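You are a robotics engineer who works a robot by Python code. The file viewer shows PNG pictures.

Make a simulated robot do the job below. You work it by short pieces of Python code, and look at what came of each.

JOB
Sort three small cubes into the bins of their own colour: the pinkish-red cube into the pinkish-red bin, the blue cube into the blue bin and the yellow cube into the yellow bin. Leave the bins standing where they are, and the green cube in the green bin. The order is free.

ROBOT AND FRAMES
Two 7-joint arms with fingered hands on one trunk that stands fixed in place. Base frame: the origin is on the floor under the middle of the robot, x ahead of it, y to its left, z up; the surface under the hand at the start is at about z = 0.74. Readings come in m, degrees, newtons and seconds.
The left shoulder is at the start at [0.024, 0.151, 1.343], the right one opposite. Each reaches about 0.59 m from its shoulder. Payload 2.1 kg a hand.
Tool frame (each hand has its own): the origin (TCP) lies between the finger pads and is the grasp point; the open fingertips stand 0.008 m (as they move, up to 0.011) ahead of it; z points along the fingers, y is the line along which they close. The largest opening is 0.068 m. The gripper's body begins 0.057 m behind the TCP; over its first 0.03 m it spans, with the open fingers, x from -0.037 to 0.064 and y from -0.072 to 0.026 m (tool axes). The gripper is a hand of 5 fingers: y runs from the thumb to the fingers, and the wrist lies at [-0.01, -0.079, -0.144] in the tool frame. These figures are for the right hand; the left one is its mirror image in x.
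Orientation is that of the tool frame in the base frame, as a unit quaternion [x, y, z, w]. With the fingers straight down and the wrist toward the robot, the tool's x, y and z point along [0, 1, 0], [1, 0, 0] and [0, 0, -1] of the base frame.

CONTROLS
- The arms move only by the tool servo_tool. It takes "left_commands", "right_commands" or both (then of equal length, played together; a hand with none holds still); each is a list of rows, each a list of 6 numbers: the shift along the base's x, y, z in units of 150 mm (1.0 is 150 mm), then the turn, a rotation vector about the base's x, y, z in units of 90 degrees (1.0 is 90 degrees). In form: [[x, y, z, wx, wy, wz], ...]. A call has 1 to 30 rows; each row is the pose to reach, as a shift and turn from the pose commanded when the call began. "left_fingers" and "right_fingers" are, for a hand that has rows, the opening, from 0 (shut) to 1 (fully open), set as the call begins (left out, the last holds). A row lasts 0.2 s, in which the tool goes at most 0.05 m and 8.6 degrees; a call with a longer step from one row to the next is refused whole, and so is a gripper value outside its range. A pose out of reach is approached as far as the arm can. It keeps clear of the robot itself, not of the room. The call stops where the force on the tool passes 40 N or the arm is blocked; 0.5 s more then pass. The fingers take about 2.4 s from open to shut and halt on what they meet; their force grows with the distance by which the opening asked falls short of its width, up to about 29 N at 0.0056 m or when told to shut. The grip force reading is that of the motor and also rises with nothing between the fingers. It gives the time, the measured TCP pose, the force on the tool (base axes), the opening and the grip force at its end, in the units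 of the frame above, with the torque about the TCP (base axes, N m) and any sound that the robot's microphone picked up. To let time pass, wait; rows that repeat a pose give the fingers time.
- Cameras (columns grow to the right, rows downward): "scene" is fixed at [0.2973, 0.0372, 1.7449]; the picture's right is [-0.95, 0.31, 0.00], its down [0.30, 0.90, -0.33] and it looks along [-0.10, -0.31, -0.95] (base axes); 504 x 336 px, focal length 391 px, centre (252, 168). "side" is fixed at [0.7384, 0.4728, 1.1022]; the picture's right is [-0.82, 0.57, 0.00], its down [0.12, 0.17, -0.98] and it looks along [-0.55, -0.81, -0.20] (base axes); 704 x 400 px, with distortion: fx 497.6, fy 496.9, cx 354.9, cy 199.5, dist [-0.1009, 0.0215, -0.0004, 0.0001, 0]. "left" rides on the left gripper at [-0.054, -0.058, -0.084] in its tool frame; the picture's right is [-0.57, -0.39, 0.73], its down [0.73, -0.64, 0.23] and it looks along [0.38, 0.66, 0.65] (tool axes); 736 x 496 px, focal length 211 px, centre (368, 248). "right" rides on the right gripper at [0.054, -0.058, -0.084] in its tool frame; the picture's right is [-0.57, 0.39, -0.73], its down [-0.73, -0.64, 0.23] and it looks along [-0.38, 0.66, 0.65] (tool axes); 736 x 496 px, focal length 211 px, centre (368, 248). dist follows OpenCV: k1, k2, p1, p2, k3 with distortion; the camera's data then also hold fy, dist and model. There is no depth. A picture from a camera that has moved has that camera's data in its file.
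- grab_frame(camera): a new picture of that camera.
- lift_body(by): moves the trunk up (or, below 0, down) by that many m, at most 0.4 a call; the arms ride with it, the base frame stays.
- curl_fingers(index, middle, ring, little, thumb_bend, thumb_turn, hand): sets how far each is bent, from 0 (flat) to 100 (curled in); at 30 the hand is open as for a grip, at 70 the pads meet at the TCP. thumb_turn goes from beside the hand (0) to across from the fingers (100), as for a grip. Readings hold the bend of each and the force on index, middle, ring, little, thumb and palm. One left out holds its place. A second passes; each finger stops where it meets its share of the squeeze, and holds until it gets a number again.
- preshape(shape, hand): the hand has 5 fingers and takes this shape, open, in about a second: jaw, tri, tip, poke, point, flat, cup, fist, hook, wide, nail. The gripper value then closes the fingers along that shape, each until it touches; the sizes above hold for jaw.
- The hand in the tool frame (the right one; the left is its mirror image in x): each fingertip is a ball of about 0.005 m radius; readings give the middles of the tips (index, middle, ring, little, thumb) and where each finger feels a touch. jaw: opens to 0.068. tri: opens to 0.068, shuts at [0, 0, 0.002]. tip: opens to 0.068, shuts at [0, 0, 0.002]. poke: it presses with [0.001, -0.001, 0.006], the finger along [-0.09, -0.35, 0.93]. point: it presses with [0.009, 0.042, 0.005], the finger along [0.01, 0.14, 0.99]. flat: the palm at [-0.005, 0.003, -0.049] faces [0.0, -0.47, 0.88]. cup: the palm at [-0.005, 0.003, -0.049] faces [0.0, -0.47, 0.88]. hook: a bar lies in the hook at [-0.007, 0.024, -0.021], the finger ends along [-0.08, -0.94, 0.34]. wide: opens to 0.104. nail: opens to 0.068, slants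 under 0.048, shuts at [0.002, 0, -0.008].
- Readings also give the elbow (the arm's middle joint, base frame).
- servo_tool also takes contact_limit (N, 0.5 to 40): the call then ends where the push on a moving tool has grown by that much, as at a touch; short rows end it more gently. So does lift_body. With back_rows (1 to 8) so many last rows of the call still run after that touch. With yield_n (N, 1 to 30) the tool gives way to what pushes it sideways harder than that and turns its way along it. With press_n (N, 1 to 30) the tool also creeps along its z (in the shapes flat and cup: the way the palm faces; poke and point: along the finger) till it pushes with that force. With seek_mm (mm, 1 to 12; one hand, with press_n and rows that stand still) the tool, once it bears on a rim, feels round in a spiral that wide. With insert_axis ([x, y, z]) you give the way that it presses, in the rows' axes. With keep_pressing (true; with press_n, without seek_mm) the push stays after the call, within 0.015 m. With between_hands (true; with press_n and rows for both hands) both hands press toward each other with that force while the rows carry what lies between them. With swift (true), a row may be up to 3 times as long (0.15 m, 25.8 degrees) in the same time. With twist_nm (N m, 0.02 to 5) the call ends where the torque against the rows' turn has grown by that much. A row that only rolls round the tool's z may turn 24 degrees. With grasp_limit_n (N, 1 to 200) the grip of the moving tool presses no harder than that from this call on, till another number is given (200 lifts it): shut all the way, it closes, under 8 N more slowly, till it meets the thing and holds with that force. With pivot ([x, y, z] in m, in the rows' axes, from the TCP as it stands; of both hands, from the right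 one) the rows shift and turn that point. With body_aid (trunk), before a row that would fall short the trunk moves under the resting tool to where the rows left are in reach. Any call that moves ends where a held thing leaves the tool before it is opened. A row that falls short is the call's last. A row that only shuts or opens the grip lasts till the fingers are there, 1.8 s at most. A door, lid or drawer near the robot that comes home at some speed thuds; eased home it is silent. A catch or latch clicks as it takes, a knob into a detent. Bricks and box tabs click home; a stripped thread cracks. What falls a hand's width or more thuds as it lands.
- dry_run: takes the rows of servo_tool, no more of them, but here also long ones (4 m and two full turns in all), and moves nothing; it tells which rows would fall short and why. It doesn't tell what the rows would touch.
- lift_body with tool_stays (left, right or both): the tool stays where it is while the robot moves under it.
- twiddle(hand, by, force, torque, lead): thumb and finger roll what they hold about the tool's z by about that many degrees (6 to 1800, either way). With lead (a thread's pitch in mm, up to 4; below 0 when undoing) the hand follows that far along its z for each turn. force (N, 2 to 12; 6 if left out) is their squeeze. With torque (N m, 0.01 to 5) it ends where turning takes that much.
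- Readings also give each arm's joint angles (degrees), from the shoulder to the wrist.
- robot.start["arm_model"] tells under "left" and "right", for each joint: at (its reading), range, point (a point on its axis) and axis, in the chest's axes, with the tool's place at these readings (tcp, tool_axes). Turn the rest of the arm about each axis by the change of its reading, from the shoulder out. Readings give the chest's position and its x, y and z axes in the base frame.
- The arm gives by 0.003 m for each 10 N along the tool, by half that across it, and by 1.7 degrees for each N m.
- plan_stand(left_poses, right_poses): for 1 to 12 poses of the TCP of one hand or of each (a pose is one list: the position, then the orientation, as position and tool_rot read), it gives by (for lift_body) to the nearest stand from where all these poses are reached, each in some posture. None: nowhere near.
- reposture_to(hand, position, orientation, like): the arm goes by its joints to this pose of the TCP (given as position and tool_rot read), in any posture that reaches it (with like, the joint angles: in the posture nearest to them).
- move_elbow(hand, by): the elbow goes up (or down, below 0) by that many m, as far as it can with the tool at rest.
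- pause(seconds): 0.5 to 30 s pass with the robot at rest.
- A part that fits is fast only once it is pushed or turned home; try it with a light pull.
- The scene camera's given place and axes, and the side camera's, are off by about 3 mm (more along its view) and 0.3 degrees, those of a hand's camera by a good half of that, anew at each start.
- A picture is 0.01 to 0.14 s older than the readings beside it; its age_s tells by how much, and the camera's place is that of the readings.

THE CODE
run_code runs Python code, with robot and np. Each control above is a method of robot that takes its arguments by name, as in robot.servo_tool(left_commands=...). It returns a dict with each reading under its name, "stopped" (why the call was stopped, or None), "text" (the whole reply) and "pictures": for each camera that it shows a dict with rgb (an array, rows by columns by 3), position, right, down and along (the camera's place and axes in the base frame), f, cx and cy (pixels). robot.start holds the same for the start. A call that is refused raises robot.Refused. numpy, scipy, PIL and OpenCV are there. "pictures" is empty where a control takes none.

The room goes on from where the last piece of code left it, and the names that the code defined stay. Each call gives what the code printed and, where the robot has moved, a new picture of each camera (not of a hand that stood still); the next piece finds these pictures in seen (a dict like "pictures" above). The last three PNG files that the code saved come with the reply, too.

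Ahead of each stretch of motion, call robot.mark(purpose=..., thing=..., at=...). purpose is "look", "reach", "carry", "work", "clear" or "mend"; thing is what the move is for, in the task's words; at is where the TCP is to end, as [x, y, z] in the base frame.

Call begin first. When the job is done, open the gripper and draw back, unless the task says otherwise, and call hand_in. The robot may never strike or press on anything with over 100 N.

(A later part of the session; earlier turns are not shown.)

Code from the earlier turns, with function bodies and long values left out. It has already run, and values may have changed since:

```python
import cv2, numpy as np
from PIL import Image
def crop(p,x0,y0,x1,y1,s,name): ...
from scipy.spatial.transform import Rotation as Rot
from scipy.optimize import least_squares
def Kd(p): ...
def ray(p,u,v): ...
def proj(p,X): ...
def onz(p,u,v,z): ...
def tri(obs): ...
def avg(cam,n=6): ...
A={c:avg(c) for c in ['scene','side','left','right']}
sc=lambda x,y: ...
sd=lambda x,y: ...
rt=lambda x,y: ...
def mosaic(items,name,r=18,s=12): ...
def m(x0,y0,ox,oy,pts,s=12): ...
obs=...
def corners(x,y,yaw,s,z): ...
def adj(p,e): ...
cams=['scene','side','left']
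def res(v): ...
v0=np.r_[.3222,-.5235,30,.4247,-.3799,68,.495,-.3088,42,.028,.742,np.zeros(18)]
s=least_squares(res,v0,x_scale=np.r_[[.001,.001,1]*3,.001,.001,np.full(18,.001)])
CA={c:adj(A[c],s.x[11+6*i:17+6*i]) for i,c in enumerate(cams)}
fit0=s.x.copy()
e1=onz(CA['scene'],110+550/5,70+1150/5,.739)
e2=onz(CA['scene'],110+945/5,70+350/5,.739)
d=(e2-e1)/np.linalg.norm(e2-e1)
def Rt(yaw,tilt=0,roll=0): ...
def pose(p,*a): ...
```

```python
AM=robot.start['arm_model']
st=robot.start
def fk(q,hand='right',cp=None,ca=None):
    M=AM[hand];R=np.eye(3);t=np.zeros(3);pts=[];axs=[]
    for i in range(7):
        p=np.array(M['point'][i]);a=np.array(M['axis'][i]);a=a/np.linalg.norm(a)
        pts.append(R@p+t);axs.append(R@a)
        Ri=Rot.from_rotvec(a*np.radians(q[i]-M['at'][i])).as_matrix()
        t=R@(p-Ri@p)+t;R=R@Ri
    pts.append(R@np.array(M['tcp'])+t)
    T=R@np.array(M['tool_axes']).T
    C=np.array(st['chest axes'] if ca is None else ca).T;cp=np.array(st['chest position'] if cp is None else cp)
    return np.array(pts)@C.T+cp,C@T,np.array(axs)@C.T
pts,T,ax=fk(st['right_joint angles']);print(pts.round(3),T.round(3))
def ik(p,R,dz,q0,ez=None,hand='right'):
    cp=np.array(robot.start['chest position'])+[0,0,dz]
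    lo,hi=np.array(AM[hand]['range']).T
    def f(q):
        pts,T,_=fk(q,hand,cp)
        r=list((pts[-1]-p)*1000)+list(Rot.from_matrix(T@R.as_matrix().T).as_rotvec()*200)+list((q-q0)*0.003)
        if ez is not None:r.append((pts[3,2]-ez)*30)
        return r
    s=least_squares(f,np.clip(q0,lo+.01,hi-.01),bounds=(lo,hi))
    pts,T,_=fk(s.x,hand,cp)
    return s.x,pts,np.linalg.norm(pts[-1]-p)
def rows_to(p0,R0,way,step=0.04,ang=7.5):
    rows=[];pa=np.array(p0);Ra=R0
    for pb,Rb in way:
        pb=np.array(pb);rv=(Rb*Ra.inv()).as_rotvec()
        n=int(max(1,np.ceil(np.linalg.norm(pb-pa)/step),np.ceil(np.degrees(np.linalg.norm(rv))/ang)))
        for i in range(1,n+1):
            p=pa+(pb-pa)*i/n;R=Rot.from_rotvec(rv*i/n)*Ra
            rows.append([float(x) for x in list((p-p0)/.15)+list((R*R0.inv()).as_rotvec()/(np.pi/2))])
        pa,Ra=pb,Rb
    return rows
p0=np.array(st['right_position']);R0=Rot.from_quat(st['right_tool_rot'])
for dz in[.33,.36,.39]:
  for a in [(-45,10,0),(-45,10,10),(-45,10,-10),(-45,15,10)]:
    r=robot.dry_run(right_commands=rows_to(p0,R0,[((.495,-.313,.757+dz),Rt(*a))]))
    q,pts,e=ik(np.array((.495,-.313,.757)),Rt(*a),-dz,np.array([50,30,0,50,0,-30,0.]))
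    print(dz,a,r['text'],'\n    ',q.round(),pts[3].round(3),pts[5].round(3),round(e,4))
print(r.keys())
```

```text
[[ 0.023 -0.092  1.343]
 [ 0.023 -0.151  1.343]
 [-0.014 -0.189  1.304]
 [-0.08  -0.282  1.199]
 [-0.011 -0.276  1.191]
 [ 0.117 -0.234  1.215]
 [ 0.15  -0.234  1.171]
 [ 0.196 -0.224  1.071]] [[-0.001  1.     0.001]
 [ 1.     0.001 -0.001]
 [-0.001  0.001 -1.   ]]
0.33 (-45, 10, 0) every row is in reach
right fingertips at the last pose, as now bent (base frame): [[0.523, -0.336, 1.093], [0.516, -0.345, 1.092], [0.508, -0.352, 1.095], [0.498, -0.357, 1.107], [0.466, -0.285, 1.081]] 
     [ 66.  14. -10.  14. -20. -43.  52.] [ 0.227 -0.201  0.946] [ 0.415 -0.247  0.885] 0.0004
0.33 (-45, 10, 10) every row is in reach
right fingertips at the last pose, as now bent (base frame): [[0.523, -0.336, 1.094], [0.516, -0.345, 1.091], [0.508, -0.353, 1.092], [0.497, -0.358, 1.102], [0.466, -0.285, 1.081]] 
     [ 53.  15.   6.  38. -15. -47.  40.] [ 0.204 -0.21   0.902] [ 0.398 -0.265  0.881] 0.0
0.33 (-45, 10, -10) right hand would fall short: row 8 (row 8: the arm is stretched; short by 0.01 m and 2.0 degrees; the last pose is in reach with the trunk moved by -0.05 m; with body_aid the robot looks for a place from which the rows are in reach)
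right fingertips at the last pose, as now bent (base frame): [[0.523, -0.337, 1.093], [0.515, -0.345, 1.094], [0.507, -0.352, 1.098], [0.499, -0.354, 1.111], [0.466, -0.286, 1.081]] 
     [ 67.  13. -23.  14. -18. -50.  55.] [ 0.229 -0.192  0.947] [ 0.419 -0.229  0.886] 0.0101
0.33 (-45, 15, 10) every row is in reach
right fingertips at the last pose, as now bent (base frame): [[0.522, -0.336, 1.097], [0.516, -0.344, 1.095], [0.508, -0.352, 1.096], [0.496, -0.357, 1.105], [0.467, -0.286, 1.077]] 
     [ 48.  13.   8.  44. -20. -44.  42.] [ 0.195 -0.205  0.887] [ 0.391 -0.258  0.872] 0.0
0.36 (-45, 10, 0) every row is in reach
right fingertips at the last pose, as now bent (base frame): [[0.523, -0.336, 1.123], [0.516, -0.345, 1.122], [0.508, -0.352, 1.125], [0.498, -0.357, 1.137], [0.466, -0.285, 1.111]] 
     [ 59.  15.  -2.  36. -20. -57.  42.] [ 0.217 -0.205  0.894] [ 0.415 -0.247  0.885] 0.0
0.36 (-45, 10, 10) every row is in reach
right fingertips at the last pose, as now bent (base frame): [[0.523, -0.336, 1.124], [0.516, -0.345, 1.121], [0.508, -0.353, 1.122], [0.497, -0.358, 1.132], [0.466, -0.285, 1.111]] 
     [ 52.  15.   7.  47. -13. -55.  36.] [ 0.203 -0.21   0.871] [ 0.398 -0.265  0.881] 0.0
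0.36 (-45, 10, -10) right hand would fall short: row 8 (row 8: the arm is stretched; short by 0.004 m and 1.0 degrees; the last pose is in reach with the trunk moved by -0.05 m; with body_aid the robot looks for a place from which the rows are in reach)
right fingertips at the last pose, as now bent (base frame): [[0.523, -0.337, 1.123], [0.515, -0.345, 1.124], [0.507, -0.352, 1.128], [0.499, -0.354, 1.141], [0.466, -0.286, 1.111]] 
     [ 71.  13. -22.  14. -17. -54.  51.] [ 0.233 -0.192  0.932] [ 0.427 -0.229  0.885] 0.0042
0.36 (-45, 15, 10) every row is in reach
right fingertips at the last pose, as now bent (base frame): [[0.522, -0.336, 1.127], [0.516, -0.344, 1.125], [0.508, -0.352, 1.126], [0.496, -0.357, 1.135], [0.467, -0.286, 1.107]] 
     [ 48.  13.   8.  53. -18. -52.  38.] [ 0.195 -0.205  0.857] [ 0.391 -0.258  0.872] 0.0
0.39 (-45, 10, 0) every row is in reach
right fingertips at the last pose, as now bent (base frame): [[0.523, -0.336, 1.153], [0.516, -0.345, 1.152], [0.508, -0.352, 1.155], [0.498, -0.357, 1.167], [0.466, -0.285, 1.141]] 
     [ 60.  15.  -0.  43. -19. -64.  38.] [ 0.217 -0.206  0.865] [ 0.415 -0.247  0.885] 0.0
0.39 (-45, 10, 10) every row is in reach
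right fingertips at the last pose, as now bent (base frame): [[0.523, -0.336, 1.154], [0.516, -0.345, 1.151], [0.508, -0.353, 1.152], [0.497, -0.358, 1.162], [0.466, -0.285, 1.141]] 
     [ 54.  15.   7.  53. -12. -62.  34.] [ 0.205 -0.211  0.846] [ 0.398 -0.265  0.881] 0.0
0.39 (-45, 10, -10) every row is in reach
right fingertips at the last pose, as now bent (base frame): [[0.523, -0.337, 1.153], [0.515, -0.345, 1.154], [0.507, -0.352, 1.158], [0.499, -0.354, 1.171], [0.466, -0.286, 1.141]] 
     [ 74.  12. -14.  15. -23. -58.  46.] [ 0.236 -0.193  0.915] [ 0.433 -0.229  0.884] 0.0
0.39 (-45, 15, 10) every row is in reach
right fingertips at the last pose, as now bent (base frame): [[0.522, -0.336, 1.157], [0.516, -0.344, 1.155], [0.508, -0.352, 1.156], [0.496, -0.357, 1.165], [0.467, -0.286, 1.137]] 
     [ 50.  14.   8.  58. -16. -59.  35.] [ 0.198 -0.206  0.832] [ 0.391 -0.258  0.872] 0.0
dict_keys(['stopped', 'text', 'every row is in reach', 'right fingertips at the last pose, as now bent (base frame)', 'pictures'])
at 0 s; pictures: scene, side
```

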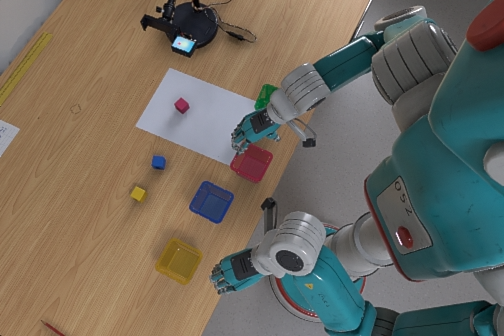

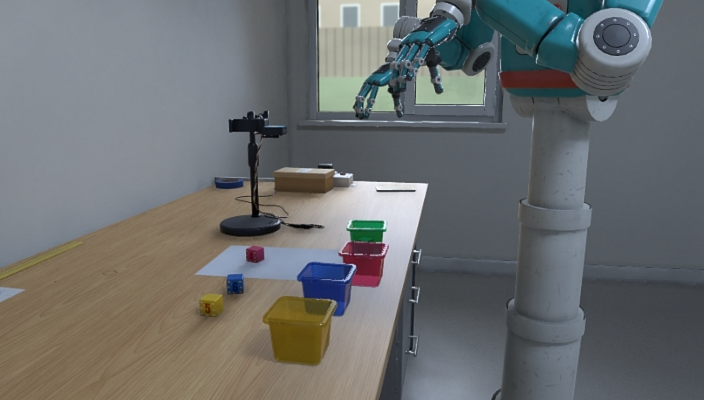

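```python
def longrows(p0,R0,way): return [[float(x) for x in list((np.array(p)-p0)/.15)+list((R*R0.inv()).as_rotvec()/(np.pi/2))] for p,R in way]
def circle(p,R,dz):
    S=np.array([.023,-.151,1.343+dz]);W=np.array(p)+R.apply([-.01,-.079,-.144]);d=np.linalg.norm(W-S);u=(W-S)/d
    a=(.22**2-.2032**2+d*d)/(2*d);r=np.sqrt(max(0,.22**2-a*a));dn=np.array([0,0,-1.])+u*u[2];dn/=np.linalg.norm(dn);out=np.cross(dn,u)
    return W.round(3),round(d,3),[(S+a*u+r*(np.cos(s)*dn+np.sin(s)*out)).round(3) for s in np.radians([0,45,75])]
seq=[((.485,-.305,.83),(-45,10,4)),((.495,-.313,.757),(-45,10,4)),((.49,-.30,.85),(-45,10,4)),((.436,-.102,.85),(-45,0,0)),((.436,-.102,.765),(-45,0,0)),((.436,-.102,.84),(-45,0,0)),
((.424,-.384,.82),(-23,3,0)),((.424,-.384,.757),(-23,3,0)),((.424,-.384,.85),(-23,3,0)),((.324,-.215,.85),(-45,0,0)),((.324,-.215,.765),(-45,0,0)),((.324,-.215,.84),(-45,0,0)),
((.321,-.52,.79),(-60,8,0)),((.321,-.531,.757),(-60,8,0)),((.31,-.42,.80),(-60,8,0)),((.197,-.284,.85),(-45,0,0)),((.197,-.284,.765),(-45,0,0))]
dz=.34
print(robot.dry_run(right_commands=longrows(p0,R0,[(np.array(p)+[0,0,dz],Rt(*a)) for p,a in seq]))['text'])
for p,a in seq: print(p,a,circle(p,Rt(*a),-dz))
print('start',circle(p0,R0,0))
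```

```text
right hand would fall short: row 16, 17 (row 16: joint 4 at its end (1 is at the shoulder); short by 0.048 m and 4.0 degrees; the last pose is in reach with the trunk moved by 0.05 m; with body_aid the robot looks for a place from which the rows are in reach)
right fingertips at the last pose, as now bent (base frame): [[0.225, -0.308, 1.105], [0.218, -0.316, 1.104], [0.21, -0.324, 1.107], [0.202, -0.329, 1.119], [0.168, -0.256, 1.105]]
(0.485, -0.305, 0.83) (-45, 10, 4) (array([ 0.398, -0.247,  0.957]), np.float64(0.39), [array([ 0.21 , -0.199,  0.897]), array([ 0.198, -0.256,  0.921]), array([ 0.197, -0.277,  0.958])])
(0.495, -0.313, 0.757) (-45, 10, 4) (array([ 0.408, -0.255,  0.884]), np.float64(0.416), [array([ 0.213, -0.202,  0.905]), array([ 0.209, -0.229,  0.915]), array([ 0.211, -0.24 ,  0.932])])
(0.49, -0.3, 0.85) (-45, 10, 4) (array([ 0.403, -0.242,  0.977]), np.float64(0.392), [array([ 0.217, -0.197,  0.91 ]), array([ 0.205, -0.253,  0.933]), array([ 0.203, -0.273,  0.969])])
(0.436, -0.102, 0.85) (-45, 0, 0) (array([ 0.373, -0.053,  0.994]), np.float64(0.364), [array([ 0.205, -0.1  ,  0.89 ]), array([ 0.226, -0.174,  0.922]), array([ 0.235, -0.2  ,  0.97 ])])
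(0.436, -0.102, 0.765) (-45, 0, 0) (array([ 0.373, -0.053,  0.909]), np.float64(0.375), [array([ 0.183, -0.106,  0.859]), array([ 0.209, -0.171,  0.887]), array([ 0.226, -0.192,  0.929])])
(0.436, -0.102, 0.84) (-45, 0, 0) (array([ 0.373, -0.053,  0.984]), np.float64(0.364), [array([ 0.202, -0.101,  0.885]), array([ 0.224, -0.174,  0.917]), array([ 0.234, -0.2  ,  0.965])])
(0.424, -0.384, 0.82) (-23, 3, 0) (array([ 0.341, -0.359,  0.96 ]), np.float64(0.382), [array([ 0.181, -0.255,  0.89 ]), array([ 0.148, -0.31 ,  0.917]), array([ 0.139, -0.332,  0.957])])
(0.424, -0.384, 0.757) (-23, 3, 0) (array([ 0.341, -0.359,  0.897]), np.float64(0.394), [array([ 0.172, -0.249,  0.874]), array([ 0.147, -0.297,  0.895]), array([ 0.144, -0.319,  0.928])])
(0.424, -0.384, 0.85) (-23, 3, 0) (array([ 0.341, -0.359,  0.99 ]), np.float64(0.38), [array([ 0.187, -0.259,  0.903]), array([ 0.152, -0.314,  0.93 ]), array([ 0.14 , -0.335,  0.972])])
(0.324, -0.215, 0.85) (-45, 0, 0) (array([ 0.261, -0.166,  0.994]), np.float64(0.239), [array([ 0.15 , -0.159,  0.824]), array([ 0.144, -0.282,  0.875]), array([ 0.144, -0.327,  0.953])])
(0.324, -0.215, 0.765) (-45, 0, 0) (array([ 0.261, -0.166,  0.909]), np.float64(0.256), [array([ 0.093, -0.156,  0.795]), array([ 0.104, -0.275,  0.84 ]), array([ 0.129, -0.32 ,  0.91 ])])
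(0.324, -0.215, 0.84) (-45, 0, 0) (array([ 0.261, -0.166,  0.984]), np.float64(0.239), [array([ 0.143, -0.159,  0.819]), array([ 0.139, -0.282,  0.87 ]), array([ 0.143, -0.327,  0.947])])
(0.321, -0.52, 0.79) (-60, 8, 0) (array([ 0.263, -0.44 ,  0.922]), np.float64(0.384), [array([ 0.137, -0.288,  0.874]), array([ 0.092, -0.332,  0.899]), array([ 0.08 , -0.353,  0.938])])
(0.321, -0.531, 0.757) (-60, 8, 0) (array([ 0.263, -0.451,  0.889]), np.float64(0.401), [array([ 0.136, -0.292,  0.878]), array([ 0.102, -0.327,  0.897]), array([ 0.094, -0.345,  0.926])])
(0.31, -0.42, 0.8) (-60, 8, 0) (array([ 0.252, -0.34 ,  0.932]), np.float64(0.305), [array([ 0.12 , -0.231,  0.822]), array([ 0.062, -0.317,  0.864]), array([ 0.05 , -0.356,  0.928])])
(0.197, -0.284, 0.85) (-45, 0, 0) (array([ 0.134, -0.235,  0.994]), np.float64(0.14), [array([ 0.089, -0.201,  0.799]), array([ 0.007, -0.315,  0.857]), array([-0.02 , -0.359,  0.946])])
(0.197, -0.284, 0.765) (-45, 0, 0) (array([ 0.134, -0.235,  0.909]), np.float64(0.168), [array([ 0.006, -0.138,  0.784]), array([-0.051, -0.266,  0.831]), array([-0.043, -0.336,  0.903])])
start (array([ 0.121, -0.235,  1.214]), np.float64(0.182), [array([-0.02 , -0.114,  1.13 ]), array([-0.077, -0.242,  1.17 ]), array([-0.063, -0.319,  1.23 ])])
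at 0 s; pictures: scene, side
```

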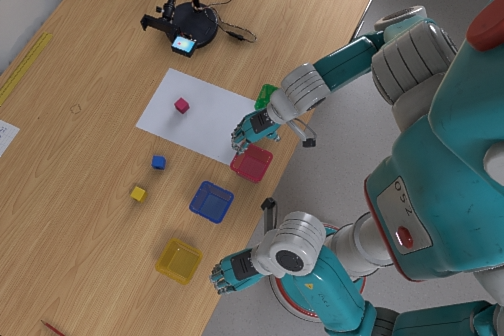

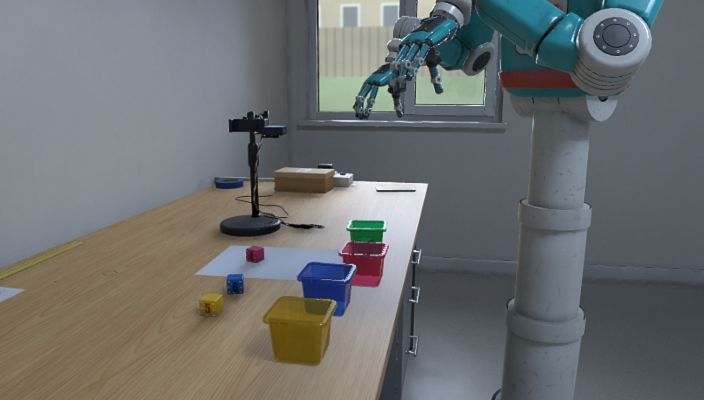

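```python
from scipy.interpolate import BSpline
def smooth(p0,R0,way,step=0.04,ang=7.0,n=None):
    # clamped B-spline with the waypoints as control points; eased at both ends
    C=np.array([np.zeros(6)]+[np.r_[np.array(p)-p0,(R*R0.inv()).as_rotvec()] for p,R in way])
    k=min(2,len(C)-1);t=np.r_[np.zeros(k),np.linspace(0,1,len(C)-k+1),np.ones(k)]
    X=BSpline(t,C,k)(np.linspace(0,1,600));d=np.diff(X,axis=0)
    L=np.r_[0,np.cumsum(np.maximum(np.linalg.norm(d[:,:3],axis=1)/step,np.degrees(np.linalg.norm(d[:,3:],axis=1))/ang)+1e-9)]
    if n is None:n=int(np.ceil(L[-1]+1.3))
    w=np.ones(n)
    if n>3:w[0]=.5;w[-1]=.4;w[-2]=.8
    s=np.cumsum(w)/w.sum()*L[-1]
    Y=np.stack([np.interp(s,L,X[:,i]) for i in range(6)],1)
    return [[float(x) for x in np.r_[y[:3]/.15,y[3:]/(np.pi/2)]] for y in Y]
last=robot.start
def cur(h='right'): return np.array(last[h+'_position']),Rot.from_quat(last[h+'_tool_rot'])
def show(r,full=False):
    global last
    last=r
    print('\n'.join(l for l in r['text'].split('\n') if full or not l.startswith('left_')));print('stopped:',r['stopped'])
robot.mark(purpose='reach',thing='yellow cube',at=[.495,-.313,.757])
show(robot.preshape(shape='tri',hand='right'))
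rr=smooth(*cur(),[((.488,-.307,1.16),Rt(-45,10,4))])
ll=smooth(*cur('left'),[((.27,.15,1.1115),cur('left')[1])],n=len(rr))
d=robot.dry_run(right_commands=rr,left_commands=ll);print(d['text'])
if 'every row is in reach' in d['text']:
    show(robot.servo_tool(right_commands=rr,left_commands=ll,right_fingers=0.76),True)
```

```text
clock: 0.9
right_position: [0.1991, -0.2248, 1.0695]
right_tool_rot: [0.706, 0.708, 0.0, -0.001]
right_wrist_force: [0.2, 0.4, 0.3]
right_moment: [0.02, -0.03, -0.02]
right_gripper_width: 0.0642
right_gripper_force: 0.0
right_shape: tri
right_bend: [31.0, 30.0, 93.0, 92.0, 33.0, 97.0]
right_finger forces: [0.1, 0.0, 0.0, 0.1, 0.0, 0.0]
right_fingertips: [[0.0065, 0.0374, 0.0019], [-0.0058, 0.0391, 0.0029], [-0.0169, -0.0057, -0.0351], [-0.0242, -0.0058, -0.0365], [0.0004, -0.039, 0.0002]]
right_joint angles: [-42.6, 34.6, 18.5, 143.9, 26.4, -64.9, 19.7]
right_elbow: [-0.0796, -0.2819, 1.1988]
trunk travel left (down, up): [-0.582, 0.322]
chest position: [0.0054, -0.0025, 1.3428]
chest axes: [[0.9998, 0.0, -0.0184], [0.0, 1.0, 0.0014], [0.0184, -0.0014, 0.9998]]
stopped: None
every row is in reach
left fingertips at the last pose, as now bent (base frame): [[0.307, 0.148, 1.111], [0.308, 0.159, 1.11], [0.308, 0.17, 1.113], [0.306, 0.18, 1.125], [0.23, 0.152, 1.112]]
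right fingertips at the last pose, as now bent (base frame): [[0.518, -0.329, 1.167], [0.51, -0.338, 1.165], [0.465, -0.312, 1.194], [0.46, -0.316, 1.194], [0.46, -0.279, 1.154]]
clock: 4.0
left_position: [0.2696, 0.1526, 1.1132]
left_tool_rot: [0.708, 0.707, 0.001, 0.0]
left_wrist_force: [-0.2, -0.1, -0.5]
left_moment: [0.01, -0.04, -0.01]
left_gripper_width: 0.0678
left_gripper_force: 0.0
left_shape: jaw
left_bend: [30.0, 30.0, 30.0, 30.0, 30.0, 97.0]
left_finger forces: [0.1, 0.0, 0.0, 0.0, 0.1, 0.0]
left_fingertips: [[-0.0042, 0.0382, 0.0018], [0.0075, 0.0392, 0.0038], [0.0176, 0.0388, -0.0002], [0.0279, 0.0364, -0.012], [0.0001, -0.0384, 0.0012]]
left_joint angles: [4.4, 46.6, -21.0, 142.6, 21.4, -90.6, 46.6]
left_elbow: [0.0561, 0.3005, 1.188]
right_position: [0.4864, -0.3054, 1.1616]
right_tool_rot: [0.919, 0.383, 0.062, 0.067]
right_wrist_force: [0.4, 0.0, 0.4]
right_moment: [-0.01, 0.04, 0.01]
right_gripper_width: 0.0507
right_gripper_force: 0.0
right_shape: tri
right_bend: [39.0, 40.0, 95.0, 96.0, 42.0, 99.0]
right_finger forces: [0.0, 0.1, 0.1, 0.0, 0.1, 0.1]
right_fingertips: [[0.0062, 0.0305, 0.0032], [-0.0068, 0.0309, 0.0028], [-0.016, -0.0053, -0.0362], [-0.024, -0.0049, -0.0404], [0.0004, -0.0304, 0.0026]]
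right_joint angles: [53.1, 22.7, -11.5, 61.2, -4.3, -73.7, 43.1]
right_elbow: [0.2015, -0.2315, 1.237]
left joints allow a turn about the tool's z of: [240.0, -30.0]
right joints allow a turn about the tool's z of: [30.0, -70.0]
trunk travel left (down, up): [-0.582, 0.322]
chest position: [0.0083, 0.0008, 1.3437]
chest axes: [[0.9998, 0.0001, -0.02], [-0.0001, 1.0, 0.0], [0.02, 0.0, 0.9998]]
stopped: None
at 4 s; pictures: scene, right, left, side
```

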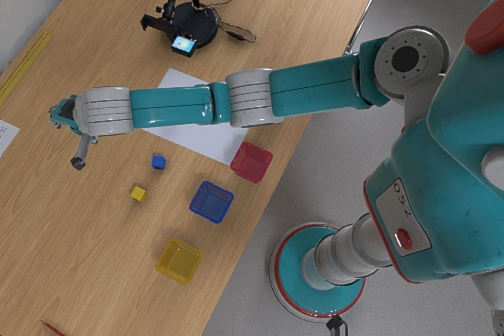

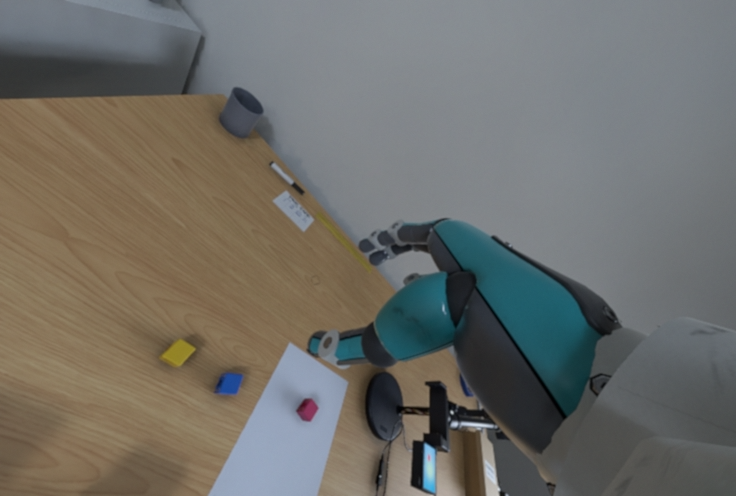

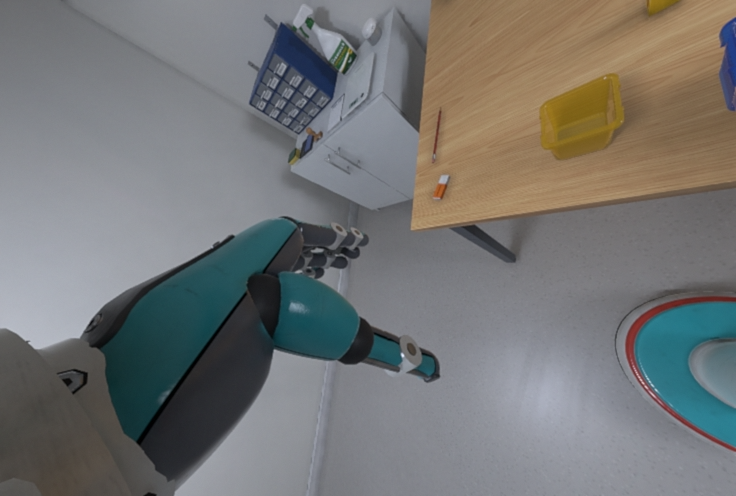

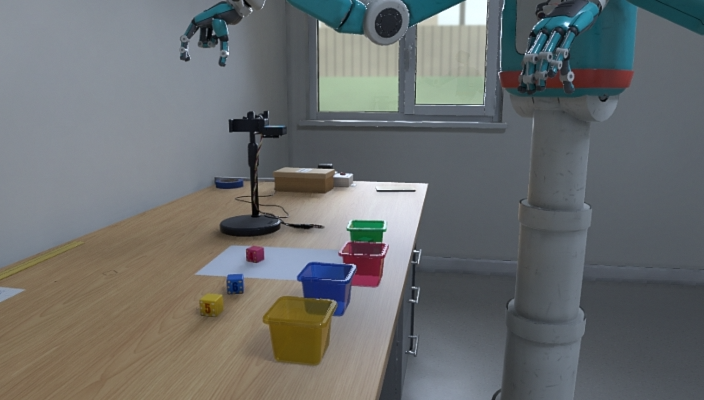

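```python
H1=avg('right',4)
show(robot.lift_body(by=-0.34),True)
H2=avg('right',4)
cubes={'red':fit0[0:3].copy(),'blue':fit0[3:6].copy(),'yellow':fit0[6:9].copy()}
SZ=fit0[9];ZT=fit0[10]
def overlay(p,name,r=45,s=8,c=None):
    c=cubes[name] if c is None else c
    t=proj(p,corners(*c,SZ,ZT+SZ));b=proj(p,corners(*c,SZ,ZT))
    u,v=np.r_[t,b].mean(0).astype(int);B=400
    im=cv2.copyMakeBorder(p['rgb'],B,B,B,B,cv2.BORDER_CONSTANT)[v+B-r:v+B+r,u+B-r:u+B+r]
    im=cv2.resize(im,None,fx=s,fy=s,interpolation=cv2.INTER_CUBIC)
    for pts,col in[(t,(255,255,255)),(b,(0,255,0))]:
        for q in pts: cv2.circle(im,tuple(((q-[u-r,v-r])*s).round().astype(int).tolist()),3,col,-1)
    print(name,'origin',u-r,v-r,'scale',s)
    return im
Image.fromarray(np.hstack([overlay(H1,k,25,8) for k in cubes])).save('a.png')
Image.fromarray(overlay(H2,'yellow',60,8)).save('b.png')
```

```text
clock: 8.7
left_position: [0.2665, 0.1524, 0.7514]
left_tool_rot: [0.706, 0.707, -0.031, -0.031]
left_wrist_force: [-0.3, 0.3, -0.6]
left_moment: [0.04, 0.03, 0.01]
left_gripper_width: 0.0678
left_gripper_force: 0.1
left_shape: jaw
left_bend: [30.0, 30.0, 30.0, 30.0, 30.0, 97.0]
left_finger forces: [0.0, 0.0, 0.0, 0.0, 0.0, 0.0]
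left_fingertips: [[-0.0042, 0.0382, 0.0018], [0.0075, 0.0392, 0.0038], [0.0176, 0.0388, -0.0002], [0.0279, 0.0364, -0.012], [0.0001, -0.0384, 0.0012]]
left_joint angles: [2.9, 43.8, -18.3, 144.7, 19.5, -92.0, 44.2]
left_elbow: [0.0632, 0.2959, 0.8335]
right_position: [0.486, -0.3067, 0.8229]
right_tool_rot: [0.919, 0.383, 0.062, 0.068]
right_wrist_force: [0.1, 0.0, 0.0]
right_moment: [-0.02, 0.02, 0.01]
right_gripper_width: 0.0507
right_gripper_force: 0.0
right_shape: tri
right_bend: [39.0, 40.0, 95.0, 96.0, 42.0, 99.0]
right_finger forces: [0.0, 0.0, 0.1, 0.0, 0.1, 0.0]
right_fingertips: [[0.0062, 0.0305, 0.0032], [-0.0068, 0.0309, 0.0028], [-0.016, -0.0053, -0.0362], [-0.024, -0.0049, -0.0404], [0.0004, -0.0304, 0.0026]]
right_joint angles: [51.7, 17.9, 2.1, 76.7, -11.1, -80.2, 34.0]
right_elbow: [0.2159, -0.2189, 0.8685]
trunk travel left (down, up): [-0.242, 0.662]
chest position: [0.0357, -0.0008, 1.0036]
chest axes: [[0.9895, 0.0, -0.1446], [0.0, 1.0, 0.0], [0.1446, 0.0, 0.9895]]
stopped: None
red origin 282 383 scale 8
blue origin 204 358 scale 8
yellow origin 153 327 scale 8
yellow origin 229 242 scale 8
at 9 s; pictures: scene, right, left, side, a.png, b.png
```

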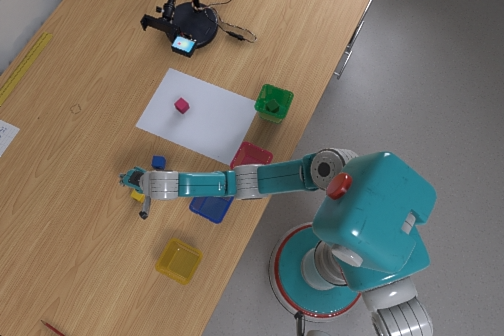

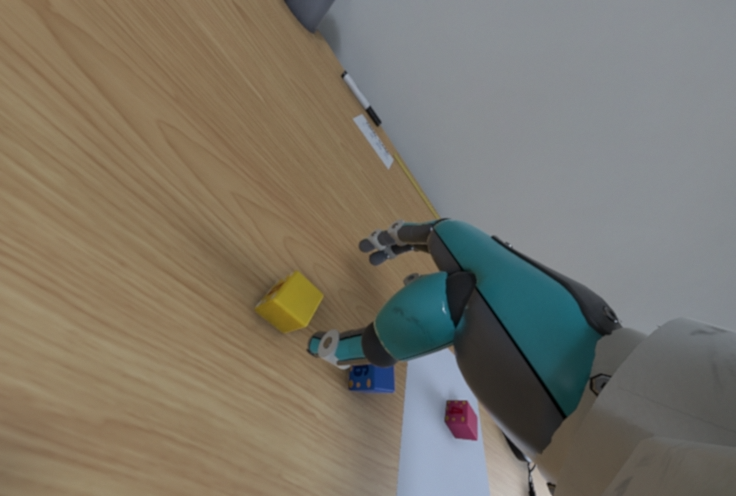

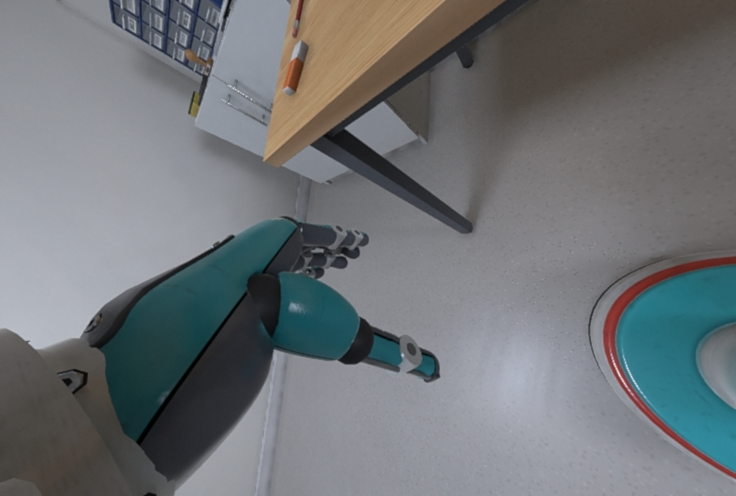

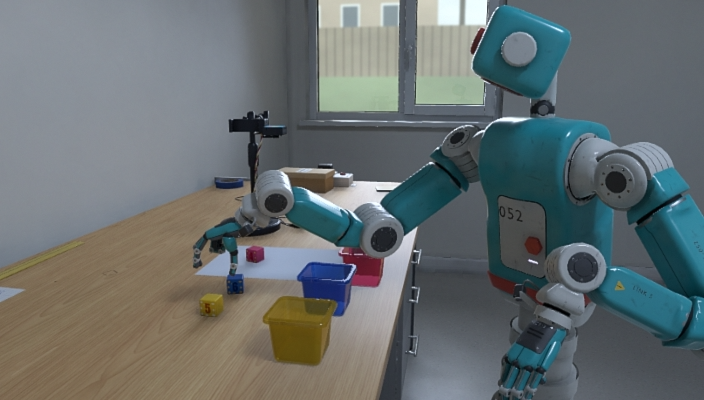

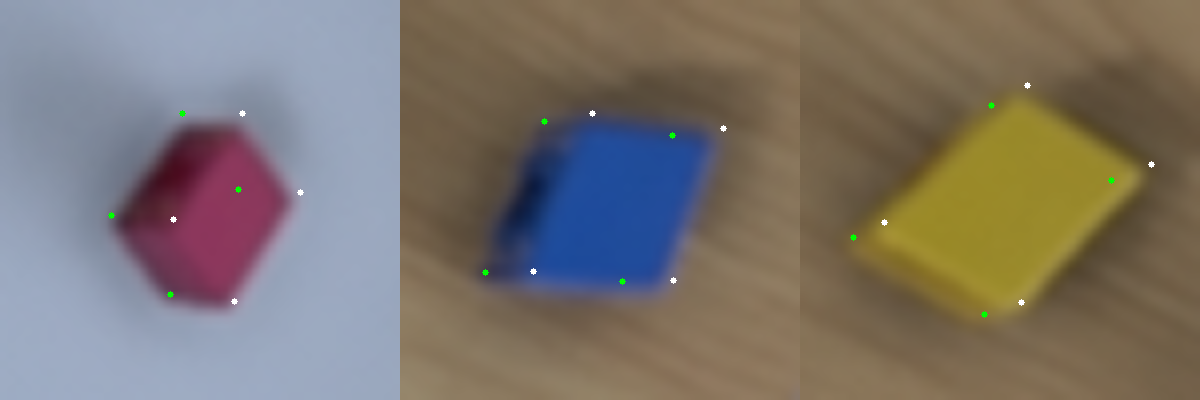

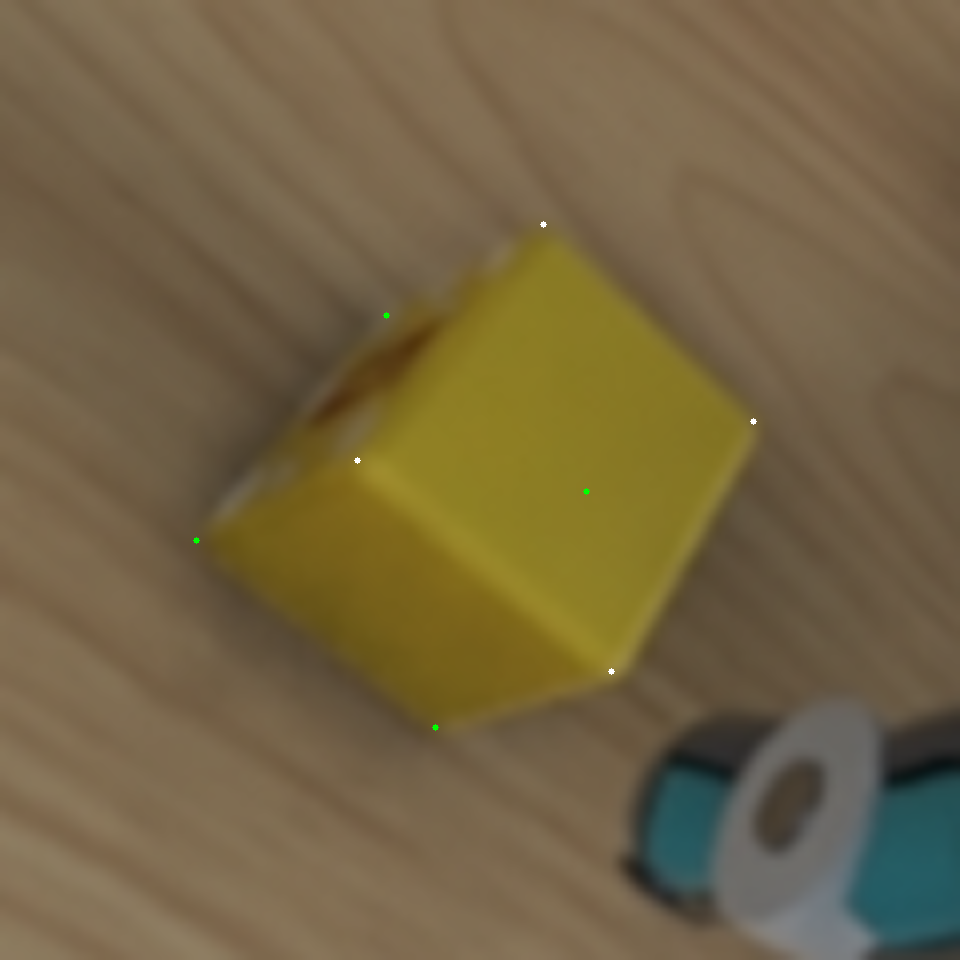

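```python
def shoulder(): return np.array(last['chest position'])+np.array(last['chest axes']).T@np.array(AM['right']['point'][1])
def circ(p,R,S=None):
    S=shoulder() if S is None else S
    W=np.array(p)+R.apply([-.01,-.079,-.144]);d=np.linalg.norm(W-S);u=(W-S)/d
    a=(.22**2-.2032**2+d*d)/(2*d);r=np.sqrt(max(0,.22**2-a*a));dn=np.array([0,0,-1.])+u*u[2];dn/=np.linalg.norm(dn)
    return W,d,S+a*u,r,dn,np.cross(dn,u)
def swivel():
    W,d,c,r,dn,out=circ(*cur());e=np.array(last['right_elbow'])-c
    return np.degrees(np.arctan2(e@out,e@dn))
def preview(rows,sw=None):
    p0,R0=cur();sw=np.radians(swivel() if sw is None else sw)
    for w in rows:
        p=p0+.15*np.array(w[:3]);R=Rot.from_rotvec(np.array(w[3:])*np.pi/2)*R0
        W,d,c,r,dn,out=circ(p,R);print(p.round(3),'W',W.round(3),round(d,3),'E',(c+r*(np.cos(sw)*dn+np.sin(sw)*out)).round(3))
def go(rows,**k):
    d=robot.dry_run(right_commands=rows)
    if 'every row is in reach' not in d['text']: raise RuntimeError(d['text'])
    show(robot.servo_tool(right_commands=rows,**k));print('swivel',round(swivel(),1))
print(swivel())
G=np.array([.4953,-.3133,.7585])
rows=smooth(*cur(),[(G+[0,0,.04],Rt(-45)),(G+[0,0,.025],Rt(-45)),(G,Rt(-45))],step=.015,ang=4)
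preview(rows)
go(rows)
crop(avg('side',3),170,150,430,380,4,'a.png')
```

```text
11.832489812791358
[ 0.488 -0.308  0.819] W [ 0.405 -0.25   0.949] 0.37 E [ 0.219 -0.219  0.875]
[ 0.491 -0.31   0.81 ] W [ 0.416 -0.256  0.946] 0.382 E [ 0.226 -0.22   0.884]
[ 0.494 -0.312  0.8  ] W [ 0.427 -0.261  0.942] 0.394 E [ 0.233 -0.22   0.896]
[ 0.495 -0.313  0.787] W [ 0.432 -0.265  0.931] 0.402 E [ 0.236 -0.219  0.902]
[ 0.495 -0.313  0.774] W [ 0.432 -0.265  0.918] 0.405 E [ 0.235 -0.218  0.899]
[ 0.495 -0.313  0.764] W [ 0.432 -0.265  0.908] 0.407 E [ 0.235 -0.217  0.898]
[ 0.495 -0.313  0.758] W [ 0.432 -0.265  0.902] 0.408 E [ 0.235 -0.217  0.897]
clock: 10.5
right_position: [0.4958, -0.3121, 0.7564]
right_tool_rot: [0.924, 0.382, 0.003, 0.001]
right_wrist_force: [0.8, 0.3, -0.6]
right_moment: [0.02, 0.03, -0.03]
right_gripper_width: 0.0507
right_gripper_force: 0.0
right_shape: tri
right_bend: [39.0, 40.0, 95.0, 96.0, 42.0, 99.0]
right_finger forces: [0.0, 0.0, 0.0, 0.0, 0.1, 0.0]
right_fingertips: [[0.0062, 0.0305, 0.0032], [-0.0068, 0.0309, 0.0028], [-0.016, -0.0053, -0.0362], [-0.024, -0.0049, -0.0404], [0.0004, -0.0304, 0.0026]]
right_joint angles: [60.1, 17.0, 1.2, 46.8, -10.5, -68.3, 34.7]
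right_elbow: [0.2319, -0.2167, 0.8904]
right joints allow a turn about the tool's z of: [20.0, -50.0]
trunk travel left (down, up): [-0.242, 0.662]
chest position: [0.0358, -0.0009, 1.0037]
chest axes: [[0.9895, 0.0, -0.1447], [0.0, 1.0, 0.0001], [0.1447, -0.0001, 0.9895]]
stopped: None
swivel 12.0
at 10 s; pictures: scene, right, side, a.png
```

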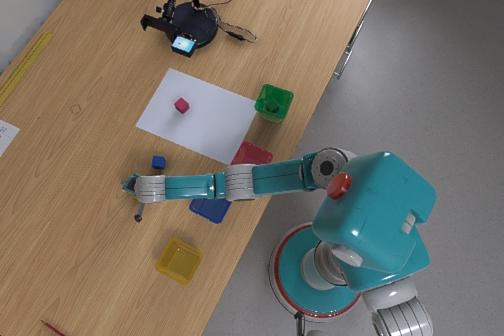

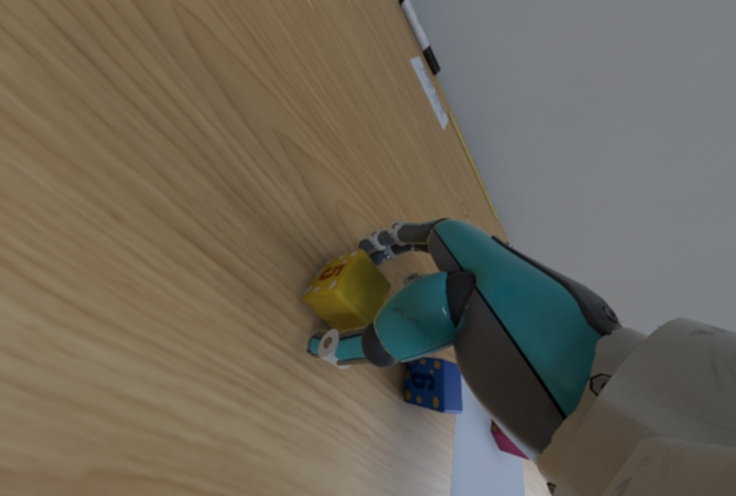

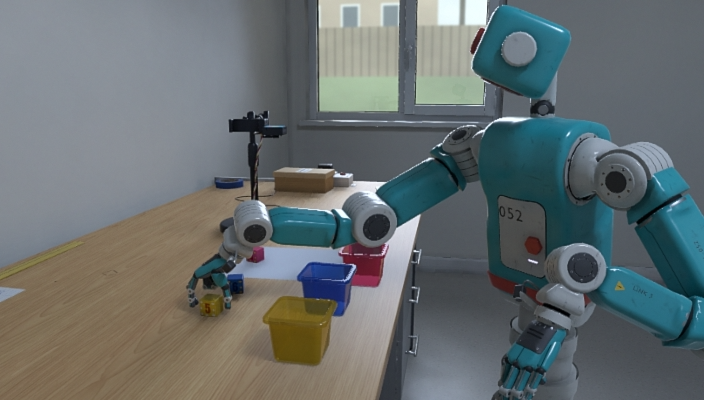

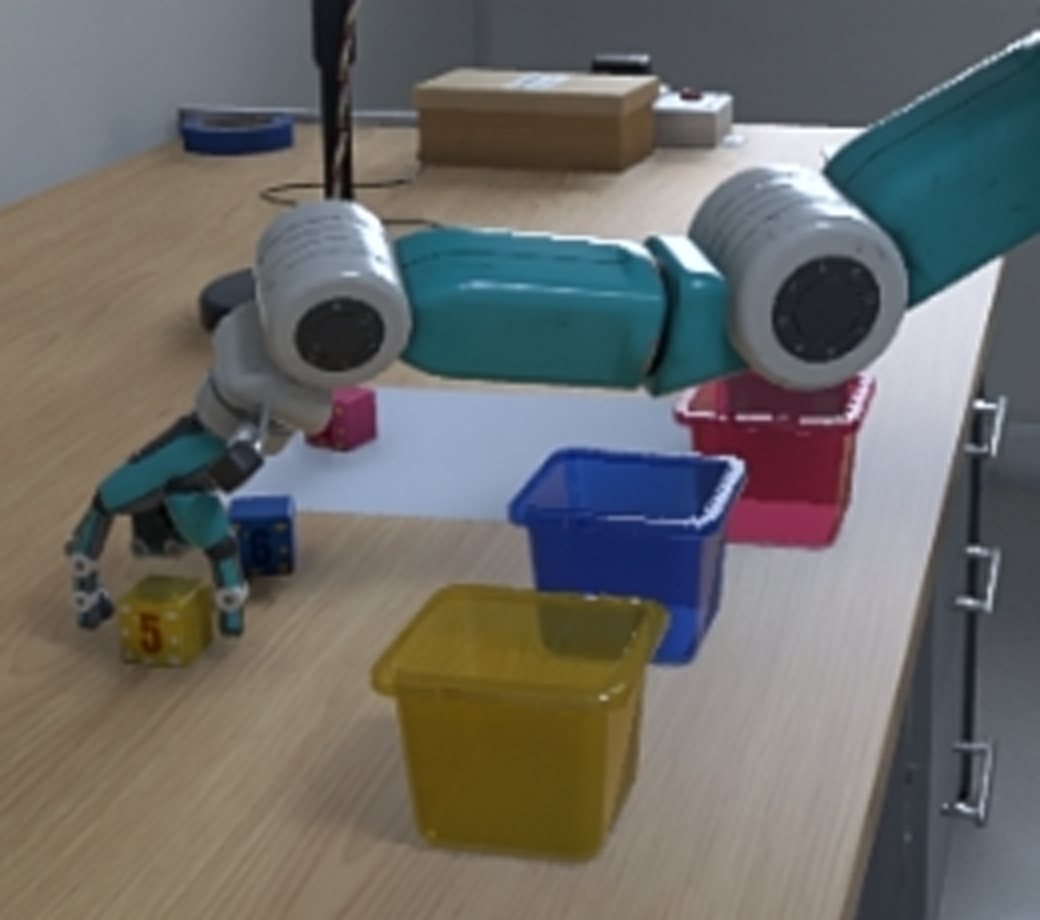

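```python
show(robot.servo_tool(right_commands=[[0]*6],right_fingers=0,grasp_limit_n=10))
YB=np.array([.431,-.107,0]);BB=np.array([.3187,-.2196,0]);RB=np.array([.1916,-.2894,0])
p,R=cur()
ex=Rt(-45).apply([1,0,0]);ey=Rt(-45).apply([0,1,0])
T=YB+.006*ex
rows=smooth(p,R,[(p+[0,0,.095],Rt(-45)),(T+[.01,-.02,.86],Rt(-45)),(T+[0,0,.835],Rt(-45))],step=.035)
preview(rows)
print(robot.dry_run(right_commands=rows+longrows(p,R,[(T+[0,0,.765],Rt(-45))]))['text'])
crop(avg('side',3),175,220,275,330,9,'a.png')
```

```text
clock: 12.4
right_position: [0.4959, -0.312, 0.7564]
right_tool_rot: [0.924, 0.382, 0.004, 0.0]
right_wrist_force: [0.0, 0.2, 0.5]
right_mean force: [-0.12, -0.04, 0.23]
right_moment: [0.02, -0.03, 0.02]
right_gripper_width: 0.0249
right_gripper_force: 10.0
right_shape: tri
right_bend: [55.0, 56.0, 98.0, 100.0, 53.0, 100.0]
right_finger forces: [4.6, 4.9, 0.0, 0.1, 9.4, 0.0]
right_fingertips: [[0.0059, 0.0169, 0.0035], [-0.0063, 0.0169, 0.002], [-0.017, -0.0052, -0.0403], [-0.0233, -0.0048, -0.0436], [0.0, -0.0182, 0.0026]]
right_touch: [[0.0059, 0.0148, 0.0035], [-0.0057, 0.0132, 0.0016], -, -, [0.0002, -0.0145, 0.0017]]
right_joint angles: [60.1, 17.0, 1.2, 46.8, -10.5, -68.3, 34.8]
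right_elbow: [0.2319, -0.2167, 0.8904]
right joints allow a turn about the tool's z of: [20.0, -50.0]
trunk travel left (down, up): [-0.242, 0.662]
chest position: [0.0359, -0.0009, 1.0037]
chest axes: [[0.9895, 0.0, -0.1448], [0.0, 1.0, 0.0001], [0.1448, -0.0001, 0.9895]]
stopped: None
[ 0.496 -0.311  0.773] W [ 0.432 -0.263  0.916] 0.404 E [ 0.235 -0.217  0.897]
[ 0.494 -0.304  0.804] W [ 0.43  -0.255  0.948] 0.395 E [ 0.237 -0.217  0.9  ]
[ 0.489 -0.286  0.831] W [ 0.426 -0.238  0.975] 0.384 E [ 0.238 -0.212  0.9  ]
[ 0.482 -0.26   0.848] W [ 0.419 -0.211  0.992] 0.371 E [ 0.239 -0.202  0.897]
[ 0.474 -0.229  0.855] W [ 0.411 -0.18   0.999] 0.359 E [ 0.239 -0.189  0.89 ]
[ 0.465 -0.198  0.856] W [ 0.402 -0.149  1.   ] 0.349 E [ 0.238 -0.174  0.884]
[ 0.456 -0.166  0.856] W [ 0.394 -0.117  1.   ] 0.342 E [ 0.235 -0.158  0.879]
[ 0.447 -0.135  0.851] W [ 0.384 -0.087  0.995] 0.337 E [ 0.232 -0.142  0.873]
[ 0.439 -0.112  0.843] W [ 0.376 -0.063  0.987] 0.335 E [ 0.227 -0.131  0.867]
[ 0.435 -0.103  0.835] W [ 0.372 -0.054  0.979] 0.334 E [ 0.222 -0.127  0.863]
every row is in reach
right fingertips at the last pose, as now bent (base frame): [[0.451, -0.111, 0.763], [0.443, -0.12, 0.764], [0.42, -0.111, 0.806], [0.416, -0.116, 0.81], [0.422, -0.091, 0.764]]
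at 12 s; pictures: scene, right, side, a.png
```

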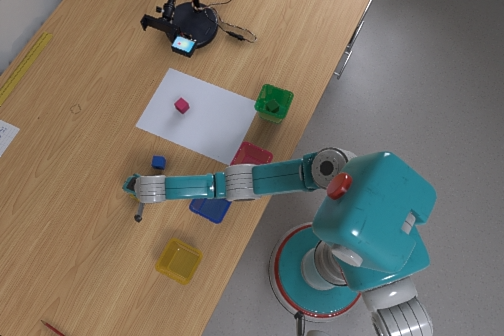

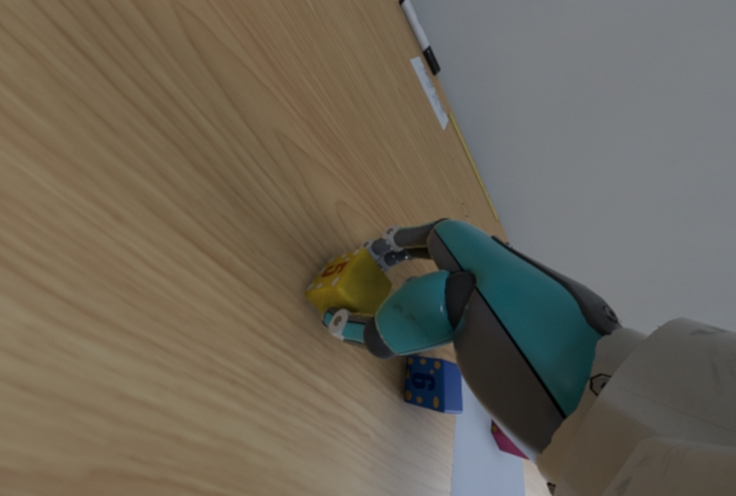

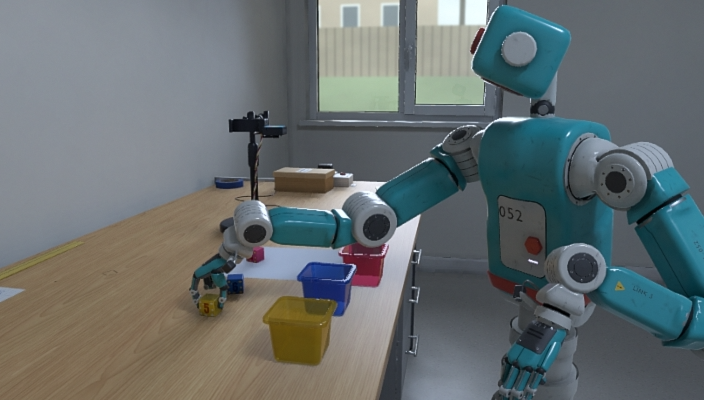

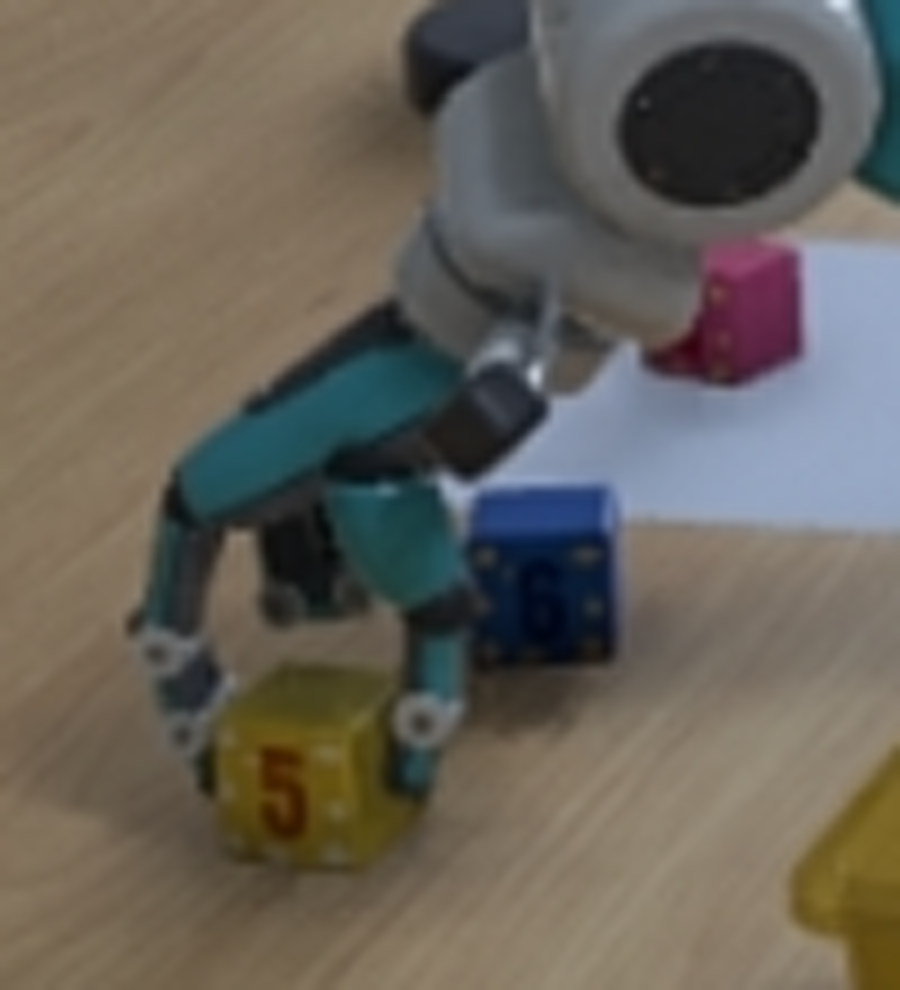

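```python
def tool_pt(pic,u,v,p,R,x):
    o,r=ray(pic,u,v);o=R.inv().apply(o-p);r=R.inv().apply(r);return (o+r*(x-o[0])/r[0]).round(4)
for nm,(a,b),x in [('pip mid',(127,622),-.007),('pip idx',(137,650),.008),('mcp',(163,495),.01),('thumb mcp',(482,600),.002),('thumb ip',(462,715),0.002),('thumb tip',(412,790),0)]:
    print(nm,tool_pt(CA['side'],175+a/9,220+b/9,p,R,x))
robot.mark(purpose='carry',thing='yellow cube',at=[float(T[0]),float(T[1]),.772])
T=YB+.004*ex
rows=smooth(p,R,[(p+[0,0,.095],Rt(-45)),(T+[.01,-.02,.86],Rt(-45)),(T+[0,0,.838],Rt(-45))],step=.035)
go(rows)
Hs=avg('side',4);Hr=avg('right',4);Hc=avg('scene',4)
crop(Hs,240,190,440,380,5,'a.png');crop(Hr,180,200,440,420,4,'b.png');crop(Hc,130,170,290,300,6,'c.png')
```

```text
pip mid [-0.007   0.0444 -0.0194]
pip idx [ 0.008   0.034  -0.0205]
mcp [ 0.01    0.0251 -0.0529]
thumb mcp [ 0.002  -0.0345 -0.0343]
thumb ip [ 0.002  -0.0291 -0.0109]
thumb tip [ 0.     -0.0169  0.0063]
clock: 14.9
right_position: [0.4326, -0.1034, 0.8384]
right_tool_rot: [0.924, 0.382, -0.001, -0.001]
right_wrist_force: [-0.7, 0.4, -1.1]
right_moment: [0.03, 0.02, -0.04]
right_gripper_width: 0.0243
right_gripper_force: 9.9
right_shape: tri
right_bend: [55.0, 56.0, 100.0, 100.0, 55.0, 100.0]
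right_finger forces: [4.5, 5.1, 0.0, 0.1, 9.7, 0.0]
right_fingertips: [[0.0059, 0.0169, 0.0035], [-0.0063, 0.0169, 0.002], [-0.0161, -0.0035, -0.0435], [-0.0238, -0.0043, -0.0463], [-0.0001, -0.018, 0.0029]]
right_touch: [[0.0062, 0.0146, 0.0033], [-0.0062, 0.0147, 0.0016], -, -, [-0.0008, -0.0151, 0.002]]
right_joint angles: [52.5, -3.3, -21.1, 92.2, -23.1, -115.9, 50.8]
right_elbow: [0.2222, -0.1271, 0.8636]
right joints allow a turn about the tool's z of: [40.0, -150.0]
trunk travel left (down, up): [-0.242, 0.662]
chest position: [0.035, 0.002, 1.0036]
chest axes: [[0.9895, -0.0001, -0.1443], [0.0, 1.0, -0.001], [0.1443, 0.001, 0.9895]]
stopped: None
swivel 12.5
at 15 s; pictures: scene, right, side, a.png, b.png, c.png
```

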